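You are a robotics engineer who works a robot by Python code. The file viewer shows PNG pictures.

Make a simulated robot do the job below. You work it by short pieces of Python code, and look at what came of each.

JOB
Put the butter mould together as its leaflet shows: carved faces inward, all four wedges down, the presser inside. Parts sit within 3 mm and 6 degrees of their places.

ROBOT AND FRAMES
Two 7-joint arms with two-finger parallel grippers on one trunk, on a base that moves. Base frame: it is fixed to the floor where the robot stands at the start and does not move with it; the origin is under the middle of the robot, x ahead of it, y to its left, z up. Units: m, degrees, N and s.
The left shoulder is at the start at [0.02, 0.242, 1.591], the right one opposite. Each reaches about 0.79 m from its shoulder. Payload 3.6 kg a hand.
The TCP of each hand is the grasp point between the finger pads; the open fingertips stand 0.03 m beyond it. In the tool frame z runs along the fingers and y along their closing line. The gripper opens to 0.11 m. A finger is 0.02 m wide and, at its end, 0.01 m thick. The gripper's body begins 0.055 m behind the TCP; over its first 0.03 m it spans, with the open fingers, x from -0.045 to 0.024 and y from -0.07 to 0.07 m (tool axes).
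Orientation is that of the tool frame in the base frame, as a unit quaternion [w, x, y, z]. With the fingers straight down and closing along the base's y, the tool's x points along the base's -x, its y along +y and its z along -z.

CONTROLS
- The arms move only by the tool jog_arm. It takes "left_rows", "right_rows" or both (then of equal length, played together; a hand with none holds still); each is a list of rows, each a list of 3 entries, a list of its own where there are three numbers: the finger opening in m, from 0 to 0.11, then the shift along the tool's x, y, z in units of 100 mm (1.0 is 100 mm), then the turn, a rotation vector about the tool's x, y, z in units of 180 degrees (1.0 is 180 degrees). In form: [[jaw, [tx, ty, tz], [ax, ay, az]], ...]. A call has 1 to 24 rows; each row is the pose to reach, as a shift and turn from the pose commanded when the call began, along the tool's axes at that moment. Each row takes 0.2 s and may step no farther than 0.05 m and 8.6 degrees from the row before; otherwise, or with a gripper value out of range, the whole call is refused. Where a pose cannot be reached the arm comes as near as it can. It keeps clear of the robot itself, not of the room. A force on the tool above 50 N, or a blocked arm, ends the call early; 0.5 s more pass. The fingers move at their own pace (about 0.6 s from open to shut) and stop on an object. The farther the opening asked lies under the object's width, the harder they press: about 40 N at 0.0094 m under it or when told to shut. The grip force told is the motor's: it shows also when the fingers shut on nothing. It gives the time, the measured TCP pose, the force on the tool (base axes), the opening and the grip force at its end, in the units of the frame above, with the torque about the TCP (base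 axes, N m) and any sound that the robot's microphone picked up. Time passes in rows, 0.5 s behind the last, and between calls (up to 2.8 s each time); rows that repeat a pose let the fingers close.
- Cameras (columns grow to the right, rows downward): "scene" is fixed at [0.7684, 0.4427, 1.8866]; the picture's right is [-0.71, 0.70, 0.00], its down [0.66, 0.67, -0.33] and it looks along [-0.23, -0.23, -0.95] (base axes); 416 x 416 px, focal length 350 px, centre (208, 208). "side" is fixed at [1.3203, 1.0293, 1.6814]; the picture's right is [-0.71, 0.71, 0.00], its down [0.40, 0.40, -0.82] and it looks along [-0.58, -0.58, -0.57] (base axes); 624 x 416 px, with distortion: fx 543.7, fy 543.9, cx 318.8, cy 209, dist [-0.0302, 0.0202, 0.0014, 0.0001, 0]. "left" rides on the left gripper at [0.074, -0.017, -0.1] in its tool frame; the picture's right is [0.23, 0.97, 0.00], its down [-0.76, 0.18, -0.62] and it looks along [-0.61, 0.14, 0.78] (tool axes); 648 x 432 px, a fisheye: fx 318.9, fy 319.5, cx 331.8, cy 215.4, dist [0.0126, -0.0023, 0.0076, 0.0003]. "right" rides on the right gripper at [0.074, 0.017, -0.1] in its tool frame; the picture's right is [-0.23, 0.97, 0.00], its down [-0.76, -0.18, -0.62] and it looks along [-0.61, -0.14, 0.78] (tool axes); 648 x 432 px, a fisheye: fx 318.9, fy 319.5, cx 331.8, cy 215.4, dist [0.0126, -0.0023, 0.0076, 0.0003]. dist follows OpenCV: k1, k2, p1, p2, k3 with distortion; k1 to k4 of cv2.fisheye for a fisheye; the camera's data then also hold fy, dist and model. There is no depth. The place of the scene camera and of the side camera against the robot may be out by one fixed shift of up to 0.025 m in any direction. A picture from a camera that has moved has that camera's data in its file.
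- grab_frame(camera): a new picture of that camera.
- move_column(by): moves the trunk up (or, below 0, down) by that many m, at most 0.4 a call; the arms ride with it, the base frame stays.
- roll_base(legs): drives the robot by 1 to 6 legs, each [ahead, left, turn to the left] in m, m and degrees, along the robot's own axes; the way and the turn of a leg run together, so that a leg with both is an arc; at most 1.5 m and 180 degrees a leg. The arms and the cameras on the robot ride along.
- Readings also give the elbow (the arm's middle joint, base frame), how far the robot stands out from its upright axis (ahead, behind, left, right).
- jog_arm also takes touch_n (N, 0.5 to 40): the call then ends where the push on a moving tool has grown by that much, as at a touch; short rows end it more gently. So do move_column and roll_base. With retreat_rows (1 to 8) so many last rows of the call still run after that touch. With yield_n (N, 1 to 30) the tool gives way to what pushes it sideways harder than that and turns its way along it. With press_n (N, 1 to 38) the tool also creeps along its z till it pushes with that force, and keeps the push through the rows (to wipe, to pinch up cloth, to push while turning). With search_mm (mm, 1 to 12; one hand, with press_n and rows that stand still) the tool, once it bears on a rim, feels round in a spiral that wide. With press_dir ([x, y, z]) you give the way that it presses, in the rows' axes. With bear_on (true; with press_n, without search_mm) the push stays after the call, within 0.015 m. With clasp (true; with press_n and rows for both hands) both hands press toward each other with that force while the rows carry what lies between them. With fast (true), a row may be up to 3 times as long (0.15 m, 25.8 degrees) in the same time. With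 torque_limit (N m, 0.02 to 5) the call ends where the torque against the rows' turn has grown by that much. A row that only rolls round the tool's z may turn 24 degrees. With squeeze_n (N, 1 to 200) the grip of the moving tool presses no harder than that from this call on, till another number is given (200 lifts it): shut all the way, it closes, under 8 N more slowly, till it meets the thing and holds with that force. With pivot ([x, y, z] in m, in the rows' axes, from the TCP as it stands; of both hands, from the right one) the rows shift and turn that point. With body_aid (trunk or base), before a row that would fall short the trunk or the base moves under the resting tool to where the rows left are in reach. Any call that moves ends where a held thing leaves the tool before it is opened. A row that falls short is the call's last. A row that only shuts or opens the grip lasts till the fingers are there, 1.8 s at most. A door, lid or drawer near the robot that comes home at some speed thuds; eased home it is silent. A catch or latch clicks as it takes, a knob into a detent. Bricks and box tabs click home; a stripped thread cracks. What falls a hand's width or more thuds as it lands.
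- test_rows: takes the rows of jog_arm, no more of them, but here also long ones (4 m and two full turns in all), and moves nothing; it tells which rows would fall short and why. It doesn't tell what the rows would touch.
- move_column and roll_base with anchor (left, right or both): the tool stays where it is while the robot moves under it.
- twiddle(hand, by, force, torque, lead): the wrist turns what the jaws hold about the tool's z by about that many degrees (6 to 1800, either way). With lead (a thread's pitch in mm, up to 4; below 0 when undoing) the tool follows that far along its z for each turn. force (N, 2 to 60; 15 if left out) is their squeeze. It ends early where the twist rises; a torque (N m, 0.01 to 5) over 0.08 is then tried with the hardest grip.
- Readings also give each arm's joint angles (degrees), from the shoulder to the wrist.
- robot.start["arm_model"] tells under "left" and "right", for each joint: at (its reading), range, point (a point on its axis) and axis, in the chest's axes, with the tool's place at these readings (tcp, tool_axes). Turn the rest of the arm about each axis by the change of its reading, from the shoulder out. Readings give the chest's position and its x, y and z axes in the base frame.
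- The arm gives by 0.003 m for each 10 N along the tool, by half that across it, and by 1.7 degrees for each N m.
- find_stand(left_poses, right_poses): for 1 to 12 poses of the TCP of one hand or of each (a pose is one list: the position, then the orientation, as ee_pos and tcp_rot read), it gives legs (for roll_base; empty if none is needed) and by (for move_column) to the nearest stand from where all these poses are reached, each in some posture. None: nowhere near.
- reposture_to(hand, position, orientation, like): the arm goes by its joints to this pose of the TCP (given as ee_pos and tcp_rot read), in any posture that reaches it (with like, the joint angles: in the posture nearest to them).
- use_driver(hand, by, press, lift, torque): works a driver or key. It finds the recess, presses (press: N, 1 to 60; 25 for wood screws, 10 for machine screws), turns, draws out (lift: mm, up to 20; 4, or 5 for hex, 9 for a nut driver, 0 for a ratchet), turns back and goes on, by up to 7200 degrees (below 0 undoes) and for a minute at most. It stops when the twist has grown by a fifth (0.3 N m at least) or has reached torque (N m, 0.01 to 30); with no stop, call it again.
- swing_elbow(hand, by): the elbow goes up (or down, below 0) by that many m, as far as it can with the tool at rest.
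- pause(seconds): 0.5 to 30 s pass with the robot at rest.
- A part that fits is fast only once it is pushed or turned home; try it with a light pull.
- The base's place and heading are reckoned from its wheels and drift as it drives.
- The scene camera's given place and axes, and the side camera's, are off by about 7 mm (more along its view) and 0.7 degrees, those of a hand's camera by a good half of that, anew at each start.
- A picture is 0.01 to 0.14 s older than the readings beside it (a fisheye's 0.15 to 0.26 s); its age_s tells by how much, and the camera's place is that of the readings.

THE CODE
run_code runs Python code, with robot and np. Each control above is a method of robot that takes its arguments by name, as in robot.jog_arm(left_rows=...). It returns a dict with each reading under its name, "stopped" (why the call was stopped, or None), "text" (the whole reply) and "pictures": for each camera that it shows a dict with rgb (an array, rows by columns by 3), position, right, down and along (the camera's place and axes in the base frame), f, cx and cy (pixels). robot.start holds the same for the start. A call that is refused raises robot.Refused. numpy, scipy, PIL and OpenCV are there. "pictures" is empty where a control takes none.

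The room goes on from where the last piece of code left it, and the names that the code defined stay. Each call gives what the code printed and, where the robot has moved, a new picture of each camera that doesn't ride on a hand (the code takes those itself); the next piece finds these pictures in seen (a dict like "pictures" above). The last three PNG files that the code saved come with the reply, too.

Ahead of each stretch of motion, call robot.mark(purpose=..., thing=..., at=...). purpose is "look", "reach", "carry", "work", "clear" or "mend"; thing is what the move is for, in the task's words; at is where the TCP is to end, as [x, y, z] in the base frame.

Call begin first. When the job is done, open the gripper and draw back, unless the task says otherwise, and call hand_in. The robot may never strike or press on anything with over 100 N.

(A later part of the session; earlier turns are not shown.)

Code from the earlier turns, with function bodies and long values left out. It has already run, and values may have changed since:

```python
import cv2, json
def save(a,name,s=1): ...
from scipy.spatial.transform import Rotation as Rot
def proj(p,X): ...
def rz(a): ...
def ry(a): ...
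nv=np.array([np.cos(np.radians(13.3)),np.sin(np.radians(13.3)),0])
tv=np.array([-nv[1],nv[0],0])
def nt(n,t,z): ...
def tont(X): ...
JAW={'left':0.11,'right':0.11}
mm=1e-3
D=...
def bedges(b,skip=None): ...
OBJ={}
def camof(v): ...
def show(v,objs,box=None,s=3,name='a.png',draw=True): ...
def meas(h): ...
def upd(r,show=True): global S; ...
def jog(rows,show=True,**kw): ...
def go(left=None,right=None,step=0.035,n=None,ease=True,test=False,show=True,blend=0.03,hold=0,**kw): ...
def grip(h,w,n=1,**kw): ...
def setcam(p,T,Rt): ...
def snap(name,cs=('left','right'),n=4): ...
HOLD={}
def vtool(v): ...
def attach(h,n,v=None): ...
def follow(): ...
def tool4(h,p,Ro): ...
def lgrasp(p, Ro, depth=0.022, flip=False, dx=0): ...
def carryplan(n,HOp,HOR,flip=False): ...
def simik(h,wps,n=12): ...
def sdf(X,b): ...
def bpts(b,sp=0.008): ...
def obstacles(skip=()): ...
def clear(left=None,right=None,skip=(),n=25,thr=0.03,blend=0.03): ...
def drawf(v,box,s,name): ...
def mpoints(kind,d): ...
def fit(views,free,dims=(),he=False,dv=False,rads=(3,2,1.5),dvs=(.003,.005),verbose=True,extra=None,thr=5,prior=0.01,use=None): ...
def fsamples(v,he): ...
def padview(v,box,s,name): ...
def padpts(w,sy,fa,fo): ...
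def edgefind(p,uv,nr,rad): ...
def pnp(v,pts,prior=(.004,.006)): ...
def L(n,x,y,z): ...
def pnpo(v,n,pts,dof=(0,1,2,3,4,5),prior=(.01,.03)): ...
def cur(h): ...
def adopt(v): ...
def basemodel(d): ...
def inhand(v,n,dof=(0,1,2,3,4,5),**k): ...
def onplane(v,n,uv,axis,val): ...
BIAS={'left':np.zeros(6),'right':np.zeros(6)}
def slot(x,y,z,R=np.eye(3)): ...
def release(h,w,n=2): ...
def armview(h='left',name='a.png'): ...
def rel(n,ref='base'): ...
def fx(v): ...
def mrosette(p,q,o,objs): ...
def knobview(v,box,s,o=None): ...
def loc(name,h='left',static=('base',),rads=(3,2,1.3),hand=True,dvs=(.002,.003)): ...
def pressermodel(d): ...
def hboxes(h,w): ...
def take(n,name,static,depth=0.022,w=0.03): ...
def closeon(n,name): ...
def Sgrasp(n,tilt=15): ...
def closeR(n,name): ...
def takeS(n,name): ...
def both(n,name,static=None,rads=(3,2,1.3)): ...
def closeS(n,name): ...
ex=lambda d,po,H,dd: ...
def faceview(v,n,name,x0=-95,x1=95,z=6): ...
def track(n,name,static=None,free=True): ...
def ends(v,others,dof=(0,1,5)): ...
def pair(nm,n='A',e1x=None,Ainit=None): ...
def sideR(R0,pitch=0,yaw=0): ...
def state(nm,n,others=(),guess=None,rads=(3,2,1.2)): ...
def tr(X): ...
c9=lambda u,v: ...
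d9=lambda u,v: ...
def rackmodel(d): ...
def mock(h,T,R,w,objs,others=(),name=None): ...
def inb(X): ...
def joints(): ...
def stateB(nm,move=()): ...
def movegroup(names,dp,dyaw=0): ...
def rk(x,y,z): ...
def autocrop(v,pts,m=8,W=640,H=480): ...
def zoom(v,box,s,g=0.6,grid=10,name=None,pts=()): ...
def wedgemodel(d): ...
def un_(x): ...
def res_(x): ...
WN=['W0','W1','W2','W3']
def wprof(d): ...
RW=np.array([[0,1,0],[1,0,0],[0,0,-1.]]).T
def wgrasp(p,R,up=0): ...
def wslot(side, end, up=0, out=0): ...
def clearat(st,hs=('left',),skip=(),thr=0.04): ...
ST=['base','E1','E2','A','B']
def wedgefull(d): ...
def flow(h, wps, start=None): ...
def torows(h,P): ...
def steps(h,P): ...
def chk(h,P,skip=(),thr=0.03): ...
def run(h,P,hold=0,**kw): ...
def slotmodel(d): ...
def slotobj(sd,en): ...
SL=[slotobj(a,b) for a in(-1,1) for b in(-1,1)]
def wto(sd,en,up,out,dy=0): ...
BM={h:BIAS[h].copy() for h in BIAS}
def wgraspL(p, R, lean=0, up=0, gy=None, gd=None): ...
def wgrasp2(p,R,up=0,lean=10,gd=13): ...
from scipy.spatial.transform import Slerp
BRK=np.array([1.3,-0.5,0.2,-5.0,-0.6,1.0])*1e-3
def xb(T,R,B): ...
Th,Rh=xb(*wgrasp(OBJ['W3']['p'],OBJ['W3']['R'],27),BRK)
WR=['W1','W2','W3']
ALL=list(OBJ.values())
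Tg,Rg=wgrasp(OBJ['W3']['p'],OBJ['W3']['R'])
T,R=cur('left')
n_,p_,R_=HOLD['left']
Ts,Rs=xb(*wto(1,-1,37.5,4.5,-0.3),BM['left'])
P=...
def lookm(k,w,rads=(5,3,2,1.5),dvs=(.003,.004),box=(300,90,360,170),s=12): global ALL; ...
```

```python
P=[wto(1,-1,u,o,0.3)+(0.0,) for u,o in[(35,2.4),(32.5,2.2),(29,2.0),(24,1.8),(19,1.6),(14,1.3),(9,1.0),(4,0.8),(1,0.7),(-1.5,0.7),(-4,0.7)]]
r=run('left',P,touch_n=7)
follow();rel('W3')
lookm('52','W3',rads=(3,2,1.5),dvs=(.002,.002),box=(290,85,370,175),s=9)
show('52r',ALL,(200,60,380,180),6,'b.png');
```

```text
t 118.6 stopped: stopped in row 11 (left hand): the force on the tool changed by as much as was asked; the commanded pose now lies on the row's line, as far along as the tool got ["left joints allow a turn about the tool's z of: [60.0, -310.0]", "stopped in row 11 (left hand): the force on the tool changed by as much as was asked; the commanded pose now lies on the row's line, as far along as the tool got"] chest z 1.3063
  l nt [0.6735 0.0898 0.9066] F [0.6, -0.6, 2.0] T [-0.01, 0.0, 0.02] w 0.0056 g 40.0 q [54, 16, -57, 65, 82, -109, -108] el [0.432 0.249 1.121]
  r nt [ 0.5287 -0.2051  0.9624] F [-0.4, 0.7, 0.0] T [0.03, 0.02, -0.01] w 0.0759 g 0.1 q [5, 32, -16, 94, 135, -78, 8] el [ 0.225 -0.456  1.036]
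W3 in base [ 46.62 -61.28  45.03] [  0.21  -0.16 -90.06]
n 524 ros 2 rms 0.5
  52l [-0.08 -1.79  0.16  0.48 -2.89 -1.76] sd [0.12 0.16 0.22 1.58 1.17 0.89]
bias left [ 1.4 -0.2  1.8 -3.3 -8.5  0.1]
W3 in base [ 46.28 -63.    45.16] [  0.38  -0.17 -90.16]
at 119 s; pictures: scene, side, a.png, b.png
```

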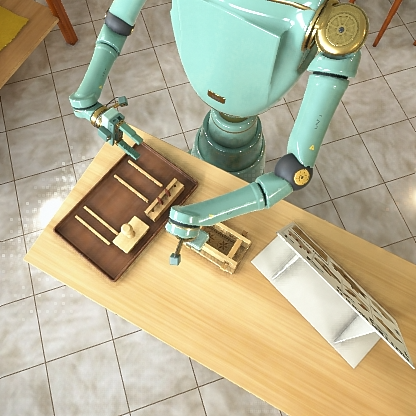

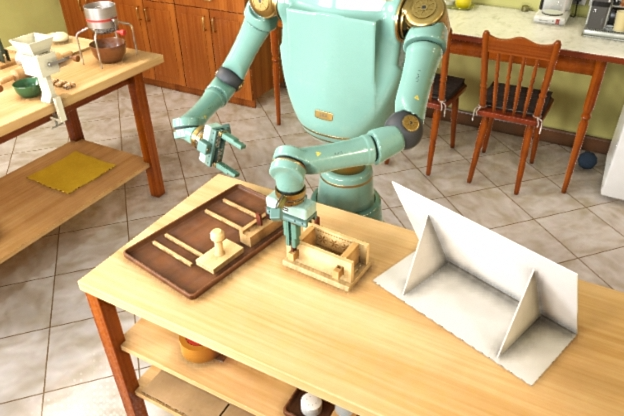

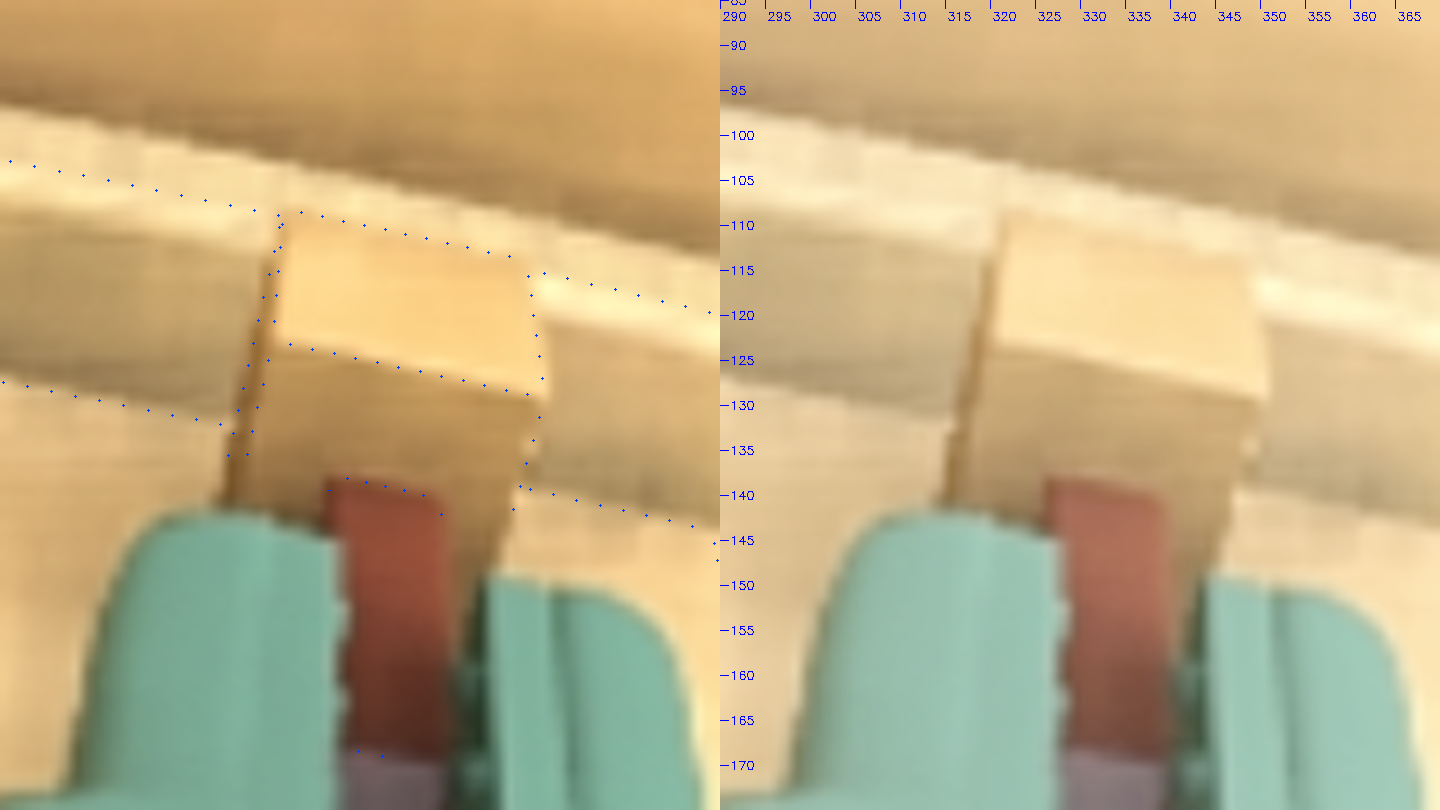

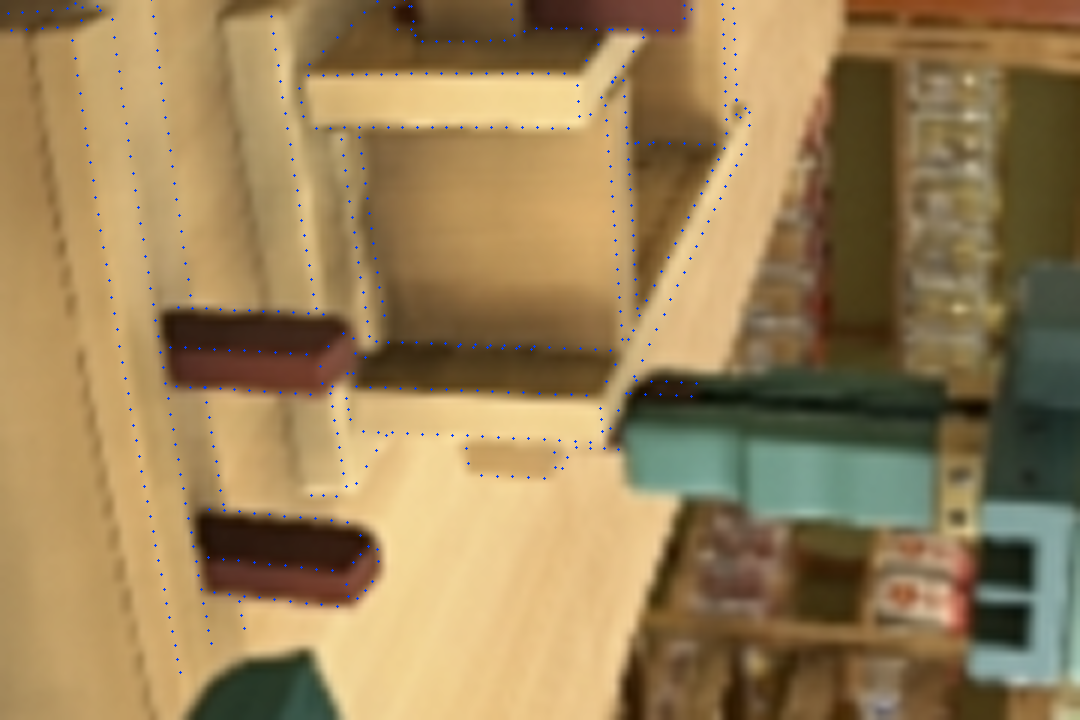

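```python
BM={h:BIAS[h].copy() for h in BIAS}
RW3=np.diag([1,-1,-1.])
def wgrasp3(p,R,up=0,lean=28,gd=11):
    Rl=ry(-lean)@RW3;tip=np.array([3.0,D['ww']/2,D['wh']-gd+up])*mm
    return p+R@(tip-Rl[:,2]*0.03),R@Rl
hb=HOLD.pop('left');jb=JAW['left'];JAW['left']=0.026
T,R=cur('left');ims=[]
for lean in(25,30):
    Th,Rh=wgrasp3(OBJ['W1']['p'],OBJ['W1']['R'],26,lean)
    Tg,Rg=wgrasp3(OBJ['W1']['p'],OBJ['W1']['R'],0,lean);Tu=wgrasp3(OBJ['W1']['p'],OBJ['W1']['R'],40,lean)[0]
    Ts,Rs=wgrasp3(*wslot(-1,1,38,4),0,lean);Td=wgrasp3(*wslot(-1,1,1,0.6),0,lean)[0]
    for TT,RR,w in[(Tg,Rg,0.026),(Ts,Rs,0.016),(Td,Rs,0.016),(Td+[0,0,0.06],Rs,0.026)]: print(tont(TT).round(3));clearat({'left':(TT,RR,w),'right':cur('right')+(0.076,)},skip=['W1'],thr=0.06)
    seq=[(T+[0,0,0.03],R),(Th+[0,0,0.015],Rh),(Th,Rh),(Tg,Rg),(Tu,Rg)]
    sl=Slerp([0,1],Rot.from_matrix([Rg,Rs]))
    for f in np.linspace(.125,1,8): seq.append((Tu*(1-f)+Ts*f+[0,0,0.01*np.sin(np.pi*f)]-nv*0.03*np.sin(np.pi*f),sl(f).as_matrix()))
    seq+=[(Td,Rs)]
    print(robot.test_rows(left_rows=torows('left',[(a,b,0.026) for a,b in seq]))['text'])
    simik('left',seq[:4],n=20);simik('left',seq[:-1],n=40)
    p,Rw=wslot(-1,1,38,4);objs=[OBJ[k] for k in ST+['W0','W3']]+SL+[dict(k='wedgef',p=p,R=Rw)]
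    a=mock('left',Ts,Rs,0.0157,objs);ims.append(cv2.resize(a[:330,240:600],None,fx=2,fy=2))
save(np.hstack(ims),'a.png')
HOLD['left']=hb;JAW['left']=jb
```

```text
[ 0.564 -0.061  0.888]
    [('l.tips', 'rack', 10.7), ('l.tips', 'W2', 21.3), ('l.fing', 'rack', 25.2), ('l.fing', 'W2', 29.2), ('l.body', 'r.tips', 32.6), ('l.body', 'r.fing', 48.6), ('l.tips', 'table', 53.8)]
[0.562 0.207 0.946]
    [('l.cam', 'leaflet', 21.7), ('l.tips', 'A', 38.7), ('l.tips', 'E1', 39.0), ('l.fing', 'E1', 53.2), ('l.fing', 'A', 53.2)]
[0.565 0.207 0.909]
    [('l.tips', 'A', 1.7), ('l.tips', 'E1', 3.5), ('l.fing', 'A', 16.2), ('l.fing', 'E1', 16.7), ('l.cam', 'leaflet', 26.4), ('l.tips', 'base', 56.3)]
[0.565 0.207 0.969]
    [('l.cam', 'leaflet', 30.3)]
every row is in reach
left err 0.0000 [  43.   10.  -77.   93.   49. -106.  -79.] elbow [0.391 0.21  1.067]
left err 0.0000 [  58.   40.  -79.  103.   99. -134.   20.] elbow [0.401 0.364 1.162]
[ 0.562 -0.06   0.887]
    [('l.tips', 'rack', 10.0), ('l.tips', 'W2', 21.7), ('l.fing', 'rack', 23.8), ('l.fing', 'W2', 30.7), ('l.body', 'r.tips', 33.4), ('l.body', 'r.fing', 49.4), ('l.tips', 'table', 53.0)]
[0.562 0.205 0.944]
    [('l.cam', 'leaflet', 34.6), ('l.tips', 'A', 37.9), ('l.tips', 'E1', 38.2), ('l.fing', 'A', 51.8), ('l.fing', 'E1', 51.8)]
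[0.565 0.205 0.907]
    [('l.tips', 'A', 0.9), ('l.tips', 'E1', 3.3), ('l.fing', 'A', 14.8), ('l.fing', 'E1', 15.6), ('l.cam', 'leaflet', 38.6), ('l.tips', 'base', 55.6), ('l.body', 'A', 56.4), ('l.body', 'W0', 59.3)]
[0.565 0.205 0.967]
    [('l.cam', 'leaflet', 42.3)]
every row is in reach
left err 0.0000 [  41.   11.  -79.   95.   42. -104.  -77.] elbow [0.384 0.215 1.062]
left err 0.0000 [  17.  -11.   -4.  101.   16. -147.  -43.] elbow [0.289 0.124 1.014]
at 119 s; pictures: scene, side, a.png
```

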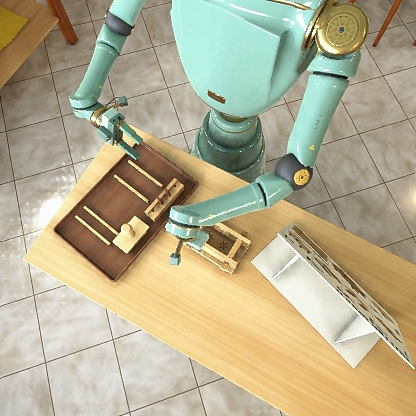

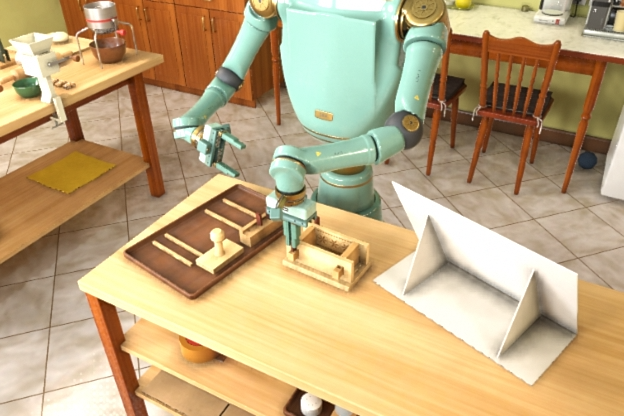

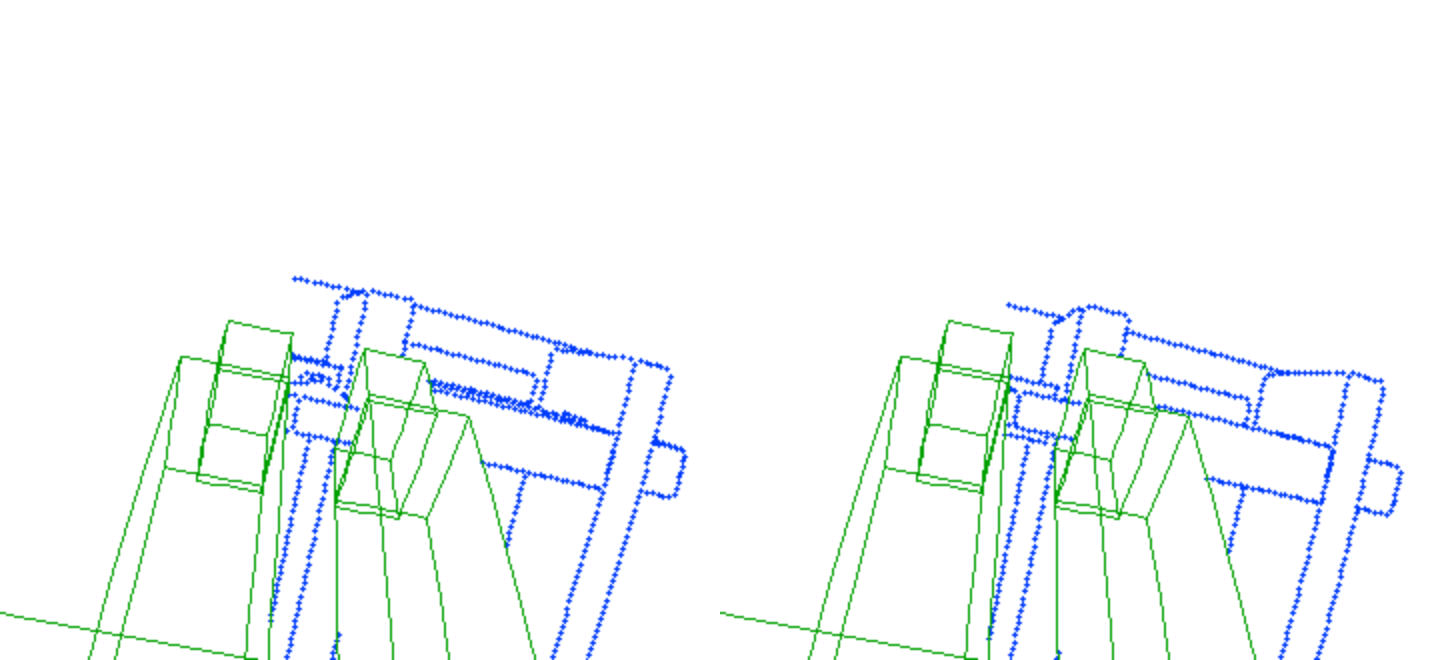

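```python
follow()
T,R=cur('left')
robot.mark(purpose='clear',thing='second wedge',at=(T+[0,0,0.025]).tolist())
release('left',0.02,1);del HOLD['left']
T,R=cur('left')
BRK2=np.array([1.5,0.5,0.6,-4,-4,1.0])*1e-3
Th,Rh=xb(*wgrasp3(OBJ['W1']['p'],OBJ['W1']['R'],25,25),BRK2)
sl=Slerp([0,1],Rot.from_matrix([R,Rh]))
P=flow('left',[(T+[0,0,0.026],R,2,0.02),(T+[0,0,0.033]-0.035*tv-0.02*nv,sl(.22).as_matrix(),2,0.022),(Th+[0,0,0.008]+0.01*tv+0.006*nv,sl(.92).as_matrix(),5,0.028),(Th,Rh,2,0.028)])
chk('left',P)
robot.mark(purpose='reach',thing='third wedge',at=Th.tolist())
r=run('left',P,hold=2)
BIAS['left']=BRK2.copy();snap('53')
WR=['W1','W2']
fit({'53l':WR+['rack','P']},{},dv=True,rads=(5,3,2,1.5),dvs=(.003,.003),use=WR+['rack'])
ALL=list(OBJ.values())
show('53l',ALL,(220,20,460,270),3.6,'a.png');
show('53r',ALL,(160,0,400,200),4.5,'b.png');
```

```text
11 rows; mm [13, 12, 15, 25, 27, 33, 33, 28, 16, 8, 5] deg [0.0, 0.0, 2.1, 3.6, 3.7, 4.3, 4.3, 3.6, 2.3, 1.3, 0.7]
clearances: [('l.tips', 'B', (3.4), 0.0), ('l.tips', 'W3', (6.8), 0.0), ('l.fing', 'W3', (6.8), 0.0), ('l.tips', 'W1', (13.3), 1.0), ('l.tips', 'E2', (15.4), 0.0), ('l.fing', 'B', (18.1), 0.0), ('l.fing', 'E2', (23.2), 0.0), ('l.fing', 'W1', (28.1), 1.0), ('l.tips', 'W2', (29.5), 1.0), ('l.body', 'r.tips', (30.0), 1.0)]
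every row is in reach
t 122.0 stopped: None ["left joints allow a turn about the tool's z of: [110.0, -120.0]"] chest z 1.3064
  l nt [ 0.5618 -0.0638  0.911 ] F [1.3, -0.6, -0.8] T [0.0, 0.0, 0.03] w 0.0275 g 0.0 q [44, 9, -76, 96, 54, -112, -76] el [0.394 0.208 1.074]
  r nt [ 0.5289 -0.2052  0.9623] F [-0.1, 0.1, 0.7] T [-0.01, -0.03, 0.01] w 0.0759 g 0.0 q [5, 32, -16, 94, 135, -78, 8] el [ 0.225 -0.456  1.036]
n 297 ros 0 rms 0.306
  53l [-2.82 -1.75 -0.94 -0.89  3.85 -0.79] sd [0.17 0.18 0.27 2.51 2.03 0.85]
at 122 s; pictures: scene, side, a.png, b.png
```

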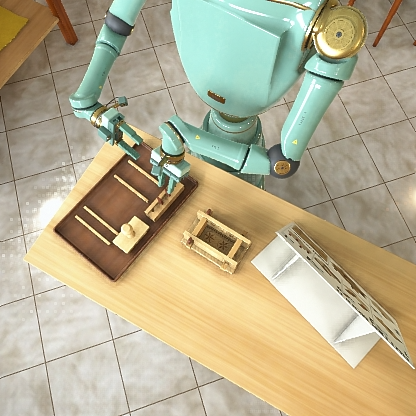

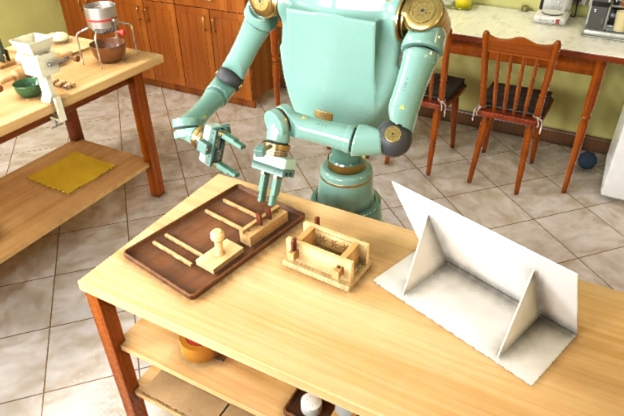

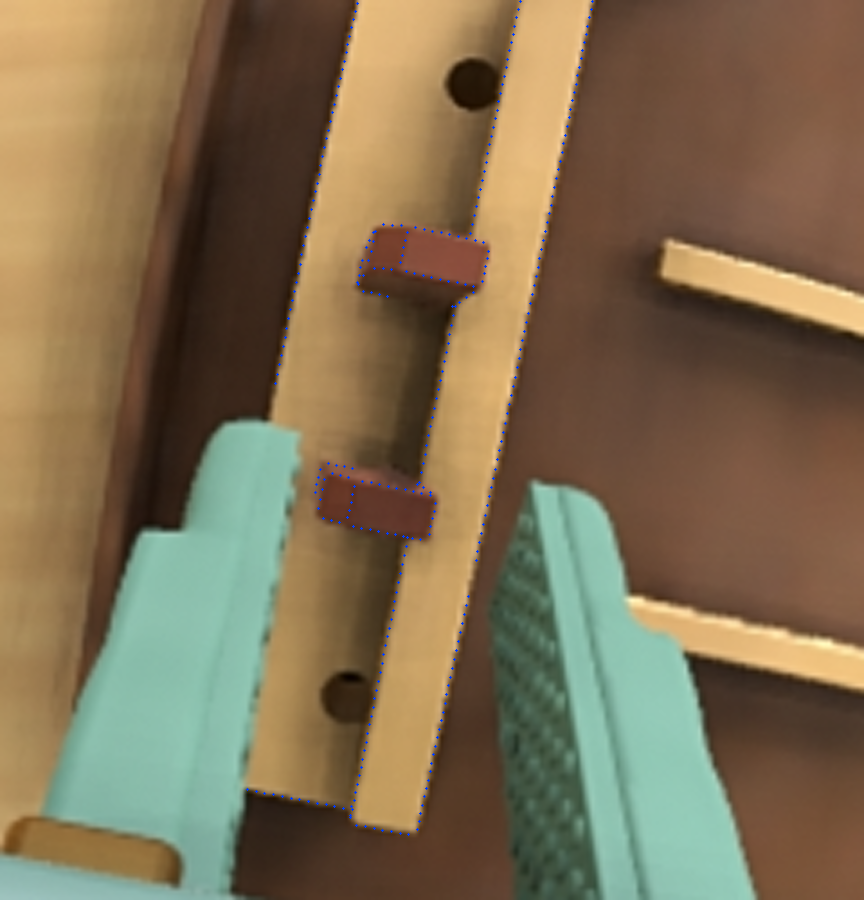

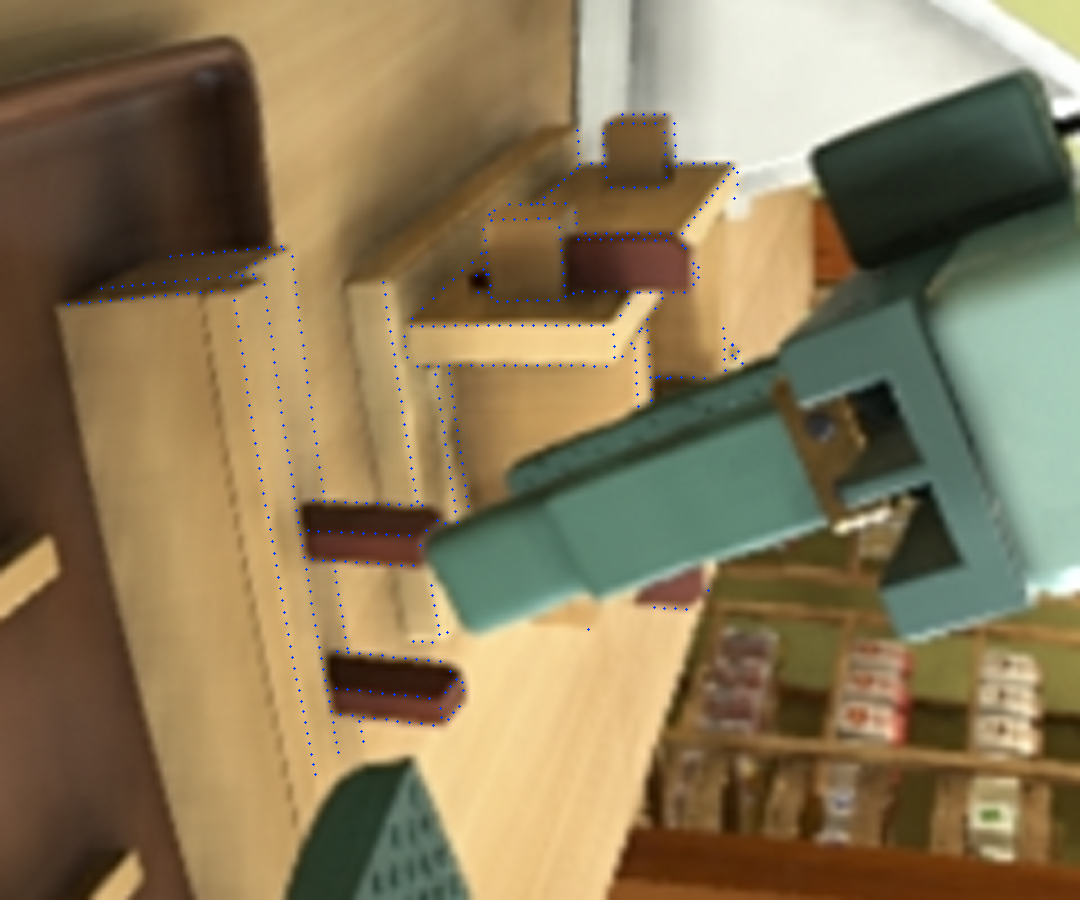

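```python
adopt('53l')
fit({'53r':WR+['rack']},{},dv=True,rads=(3,2,1.5),dvs=(.002,.002))
def fingerover(v,box,s,T,R,w,name=None,objs=None):
    a=show(v,objs or ALL,box,s,None);q=camof(v)
    for b in hboxes('left',w)['tips']+hboxes('left',w)['fing']:
        for e0,e1 in bedges(b): cv2.polylines(a,[((proj(q,np.linspace(e0,e1,6)@R.T+T)-box[:2])*s).astype(np.int32)],False,(255,0,0),1)
    if name: save(a,name)
    return a
fingerover('53r',(215,70,345,170),9,*cur('left'),0.0275,'a.png')
T,R=cur('left');o=OBJ['W1'];print((o['R'].T@(T+R[:,2]*0.03-o['p'])/mm).round(2))
```

```text
bias left [-1.3 -1.2 -0.3 -4.9 -0.1  0.2]
n 162 ros 0 rms 0.234
  53r [-0.21  0.17 -0.3   0.08 -0.15  0.09] sd [0.41 0.7  0.5  1.94 1.86 1.89]
[-0.42  5.77 47.34]
at 122 s; pictures: a.png
```

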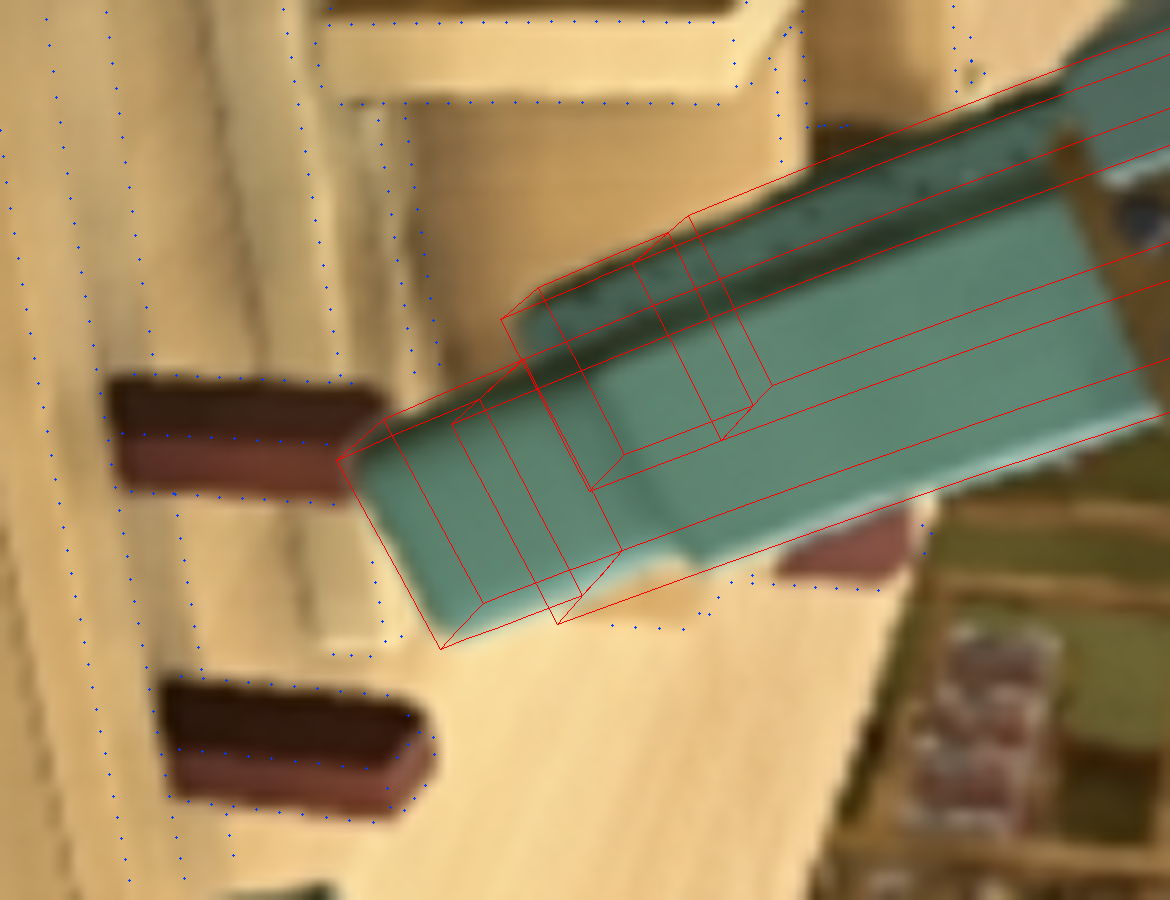

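```python
Tg,Rg=wgrasp3(OBJ['W1']['p'],OBJ['W1']['R'],0,25,11.5)
robot.mark(purpose='reach',thing='third wedge',at=Tg.tolist())
r=go(left=[(Tg,Rg,0.025)],n=3,show=False)
r=grip('left',0.0,1)
snap('54')
fit({'54l':WR+['rack'],'54r':WR+['rack']},{},dv=True,rads=(3,2,1.5),dvs=(.002,.002),use=['W2','rack'])
adopt('54l')
fit({'54l':WR+['rack'],'54r':WR+['rack']},{'W1':range(6)},rads=(2,1.5),use=['W1'],prior=0.003)
attach('left','W1','54l')
T,R=cur('left');o=OBJ['W1'];print((o['R'].T@(T+R[:,2]*0.03-o['p'])/mm).round(2))
a=show('54l',ALL,(280,70,380,200),7,None);b=zoom('54l',(280,70,380,200),7,g=0.7);save(np.hstack([a,b]),'a.png')
fingerover('54r',(200,70,330,170),9,*cur('left'),0.0157,'b.png');
```

```text
t 123.7 stopped: None ["left joints allow a turn about the tool's z of: [130.0, -120.0]"] chest z 1.3064
  l nt [ 0.5652 -0.0608  0.888 ] F [-0.5, 0.3, 0.6] T [0.0, 0.01, -0.02] w 0.0148 g 39.7 q [44, 10, -78, 92, 50, -106, -79] el [0.391 0.21  1.069]
  r nt [ 0.5288 -0.2051  0.9623] F [-0.5, 0.1, -0.2] T [0.01, -0.01, 0.0] w 0.0759 g 0.0 q [5, 32, -16, 94, 135, -78, 8] el [ 0.225 -0.456  1.036]
n 385 ros 0 rms 0.334
  54l [ 1.38  0.27  0.42 -0.7   1.66 -0.61] sd [0.11 0.11 0.24 1.87 1.6  1.03]
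  54r [-0.14  0.12 -0.39  0.35 -0.28  0.28] sd [0.41 0.71 0.5  1.95 1.88 1.9 ]
bias left [ 0.1 -1.   0.1 -5.6  1.5 -0.4]
n 26 ros 0 rms 0.183
  W1 nt [ 0.5729 -0.0665  0.8384] rpy [4.17 0.32 6.92] sd [0.28 0.88 2.57 3.   2.99 2.98]
in hand [-13.01   8.33  47.97] [-1.7975e+02 -2.4780e+01 -1.2000e-01]
[ 4.29  8.4  21.74]
at 124 s; pictures: scene, side, a.png, b.png
```

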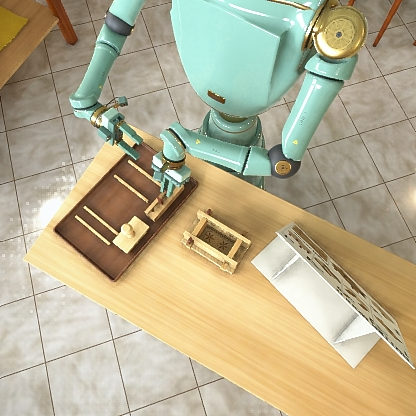

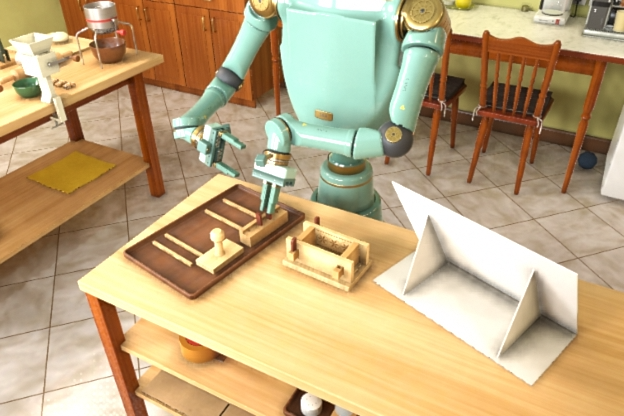

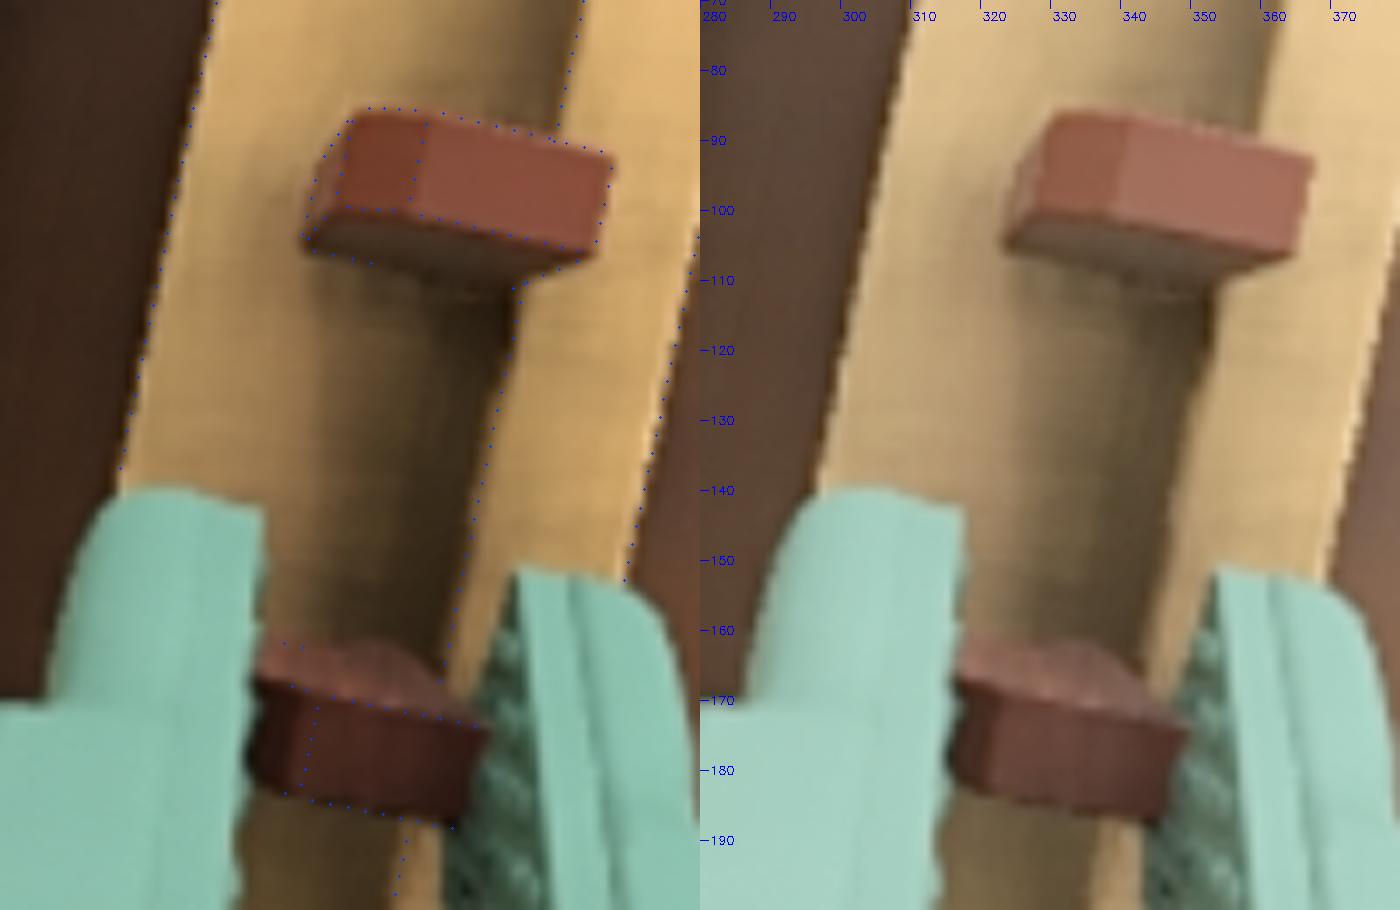

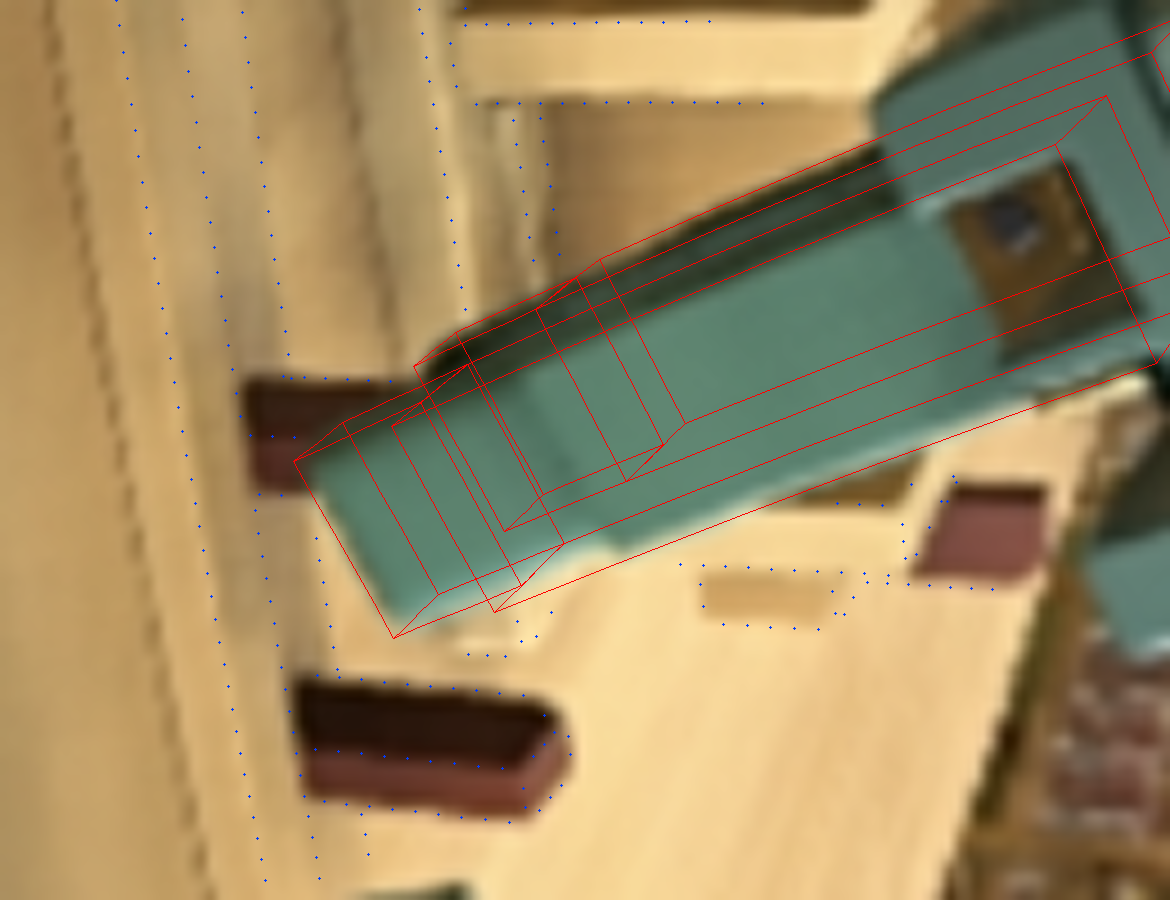

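```python
n_,p_,R_=HOLD['left'];p_=p_+R_@np.array([-0.1,0,-1.9])*mm;p_[1]=7.7e-3
HOLD['left']=(n_,p_,(ry(-24.8)@RW3).T.copy());follow();OBJ['W1']['k']='wedgef'
T,R=cur('left');o=OBJ['W1'];print((o['R'].T@(T+R[:,2]*0.03-o['p'])/mm).round(2),tr(o['p']))
zw=o['R'][:,2]
BM2=np.array([0.6,0.6,1.5,-4,-3,0.])*1e-3
Ts,Rs=xb(*wto(-1,1,38,4.5,-1.0),BM2)
sl=Slerp([0,1],Rot.from_matrix([R,Rs]));Rq=lambda f:sl(f).as_matrix()
P=flow('left',[(T+zw*0.036,R,3),(T+[0,0,0.052]+0.025*tv-0.01*nv,Rq(.14),3),(nt(0.53,0.09,0.953),Rq(.7),7),(Ts+[0,0,0.003]-0.022*tv-0.008*nv,Rq(.96),4),(Ts,Rs,3)])
chk('left',P,thr=0.04)
simik('left',[p[:2] for p in P],n=40)
```

```text
[ 4.37  7.7  23.67] [-16.5  -8.1  31.5]
20 rows; mm [10, 14, 11, 8, 12, 13, 14, 17, 18, 20, 20, 20, 20, 24, 28, 26, 17, 10, 8, 4] deg [0.0, 0.0, 0.0, 2.3, 5.3, 5.9, 6.2, 7.3, 8.1, 8.5, 8.5, 8.1, 7.4, 7.4, 7.5, 6.3, 3.8, 1.8, 1.3, 0.7]
clearances: [('l.held', 'rack', (-7.3), 0.0), ('l.held', 'table', (4.1), 0.0), ('l.held', 'E1', (5.0), 1.0), ('l.held', 'A', (6.1), 1.0), ('l.tips', 'rack', (10.9), 0.0), ('l.held', 'E2', (16.5), 0.72), ('l.held', 'W0', (17.1), 0.71), ('l.tips', 'W2', (19.4), 0.0), ('l.cam', 'leaflet', (22.3), 1.0), ('l.fing', 'rack', (25.4), 0.0), ('l.fing', 'W2', (27.3), 0.0), ('l.held', 'W2', (29.6), 0.0), ('l.body', 'r.tips', (31.0), 0.04), ('l.tips', 'W0', (31.4), 0.75), ('l.tips', 'A', (37.2), 1.0), ('l.tips', 'E1', (37.9), 1.0)]
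every row is in reach
left err 0.0000 [  61.   40.  -83.  103.   99. -130.   19.] elbow [0.407 0.365 1.172]
at 124 s; pictures: scene, side
```

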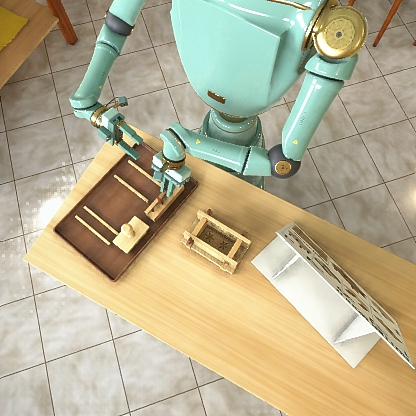

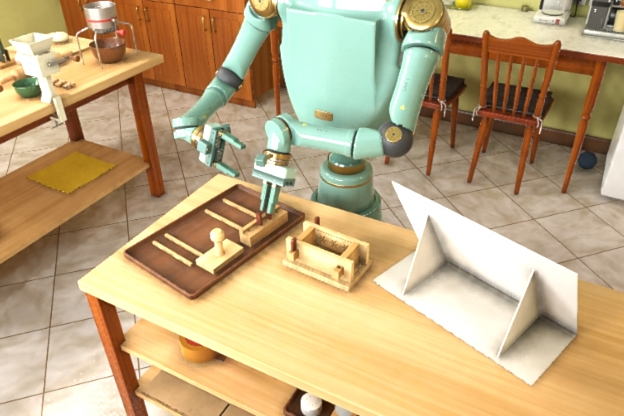

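```python
robot.mark(purpose='carry',thing='third wedge',at=wto(-1,1,0,0.6)[0].tolist())
r=run('left',P,hold=2)
BIAS['left']=BM2.copy();follow()
lookm('55','W1',box=(300,125,360,205))
show('55l',ALL+SL,(240,90,500,290),4.8,'b.png')
fit({'55r':ST+['W0','W3','W1']},{},dv=True,rads=(3,2,1.5),dvs=(.002,.002),use=ST)
a=show('55r',ALL+SL,(275,10,355,60),14,None);b=zoom('55r',(275,10,355,60),14,g=0.8,grid=5)
save(np.vstack([a,b]),'c.png')
```

```text
t 129.0 stopped: None ["left joints allow a turn about the tool's z of: [190.0, -150.0]"] chest z 1.3051
  l nt [0.5602 0.207  0.9456] F [0.5, -0.3, 0.0] T [0.02, -0.03, -0.02] w 0.0148 g 40.0 q [65, 40, -88, 103, 100, -127, 19] el [0.414 0.367 1.184]
  r nt [ 0.5288 -0.2051  0.9623] F [0.5, -1.3, -0.1] T [0.0, -0.01, -0.03] w 0.0759 g 0.1 q [5, 32, -16, 94, 135, -78, 8] el [ 0.225 -0.456  1.036]
n 337 ros 1 rms 0.425
  55l [-0.16  0.81 -4.37  4.75 -2.1  -0.41] sd [0.18 0.2  0.36 1.86 2.11 1.45]
bias left [ 0.4  1.4 -2.9  0.8 -5.1 -0.4]
W1 in base [-48.77  63.42  78.86] [-0.24 -0.3  89.96]
n 303 ros 0 rms 0.365
  55r [ 1.14  1.23 -0.3   0.44  0.39  0.82] sd [0.58 1.06 0.67 1.62 1.74 1.6 ]
at 129 s; pictures: scene, side, a.png, b.png, c.png
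```

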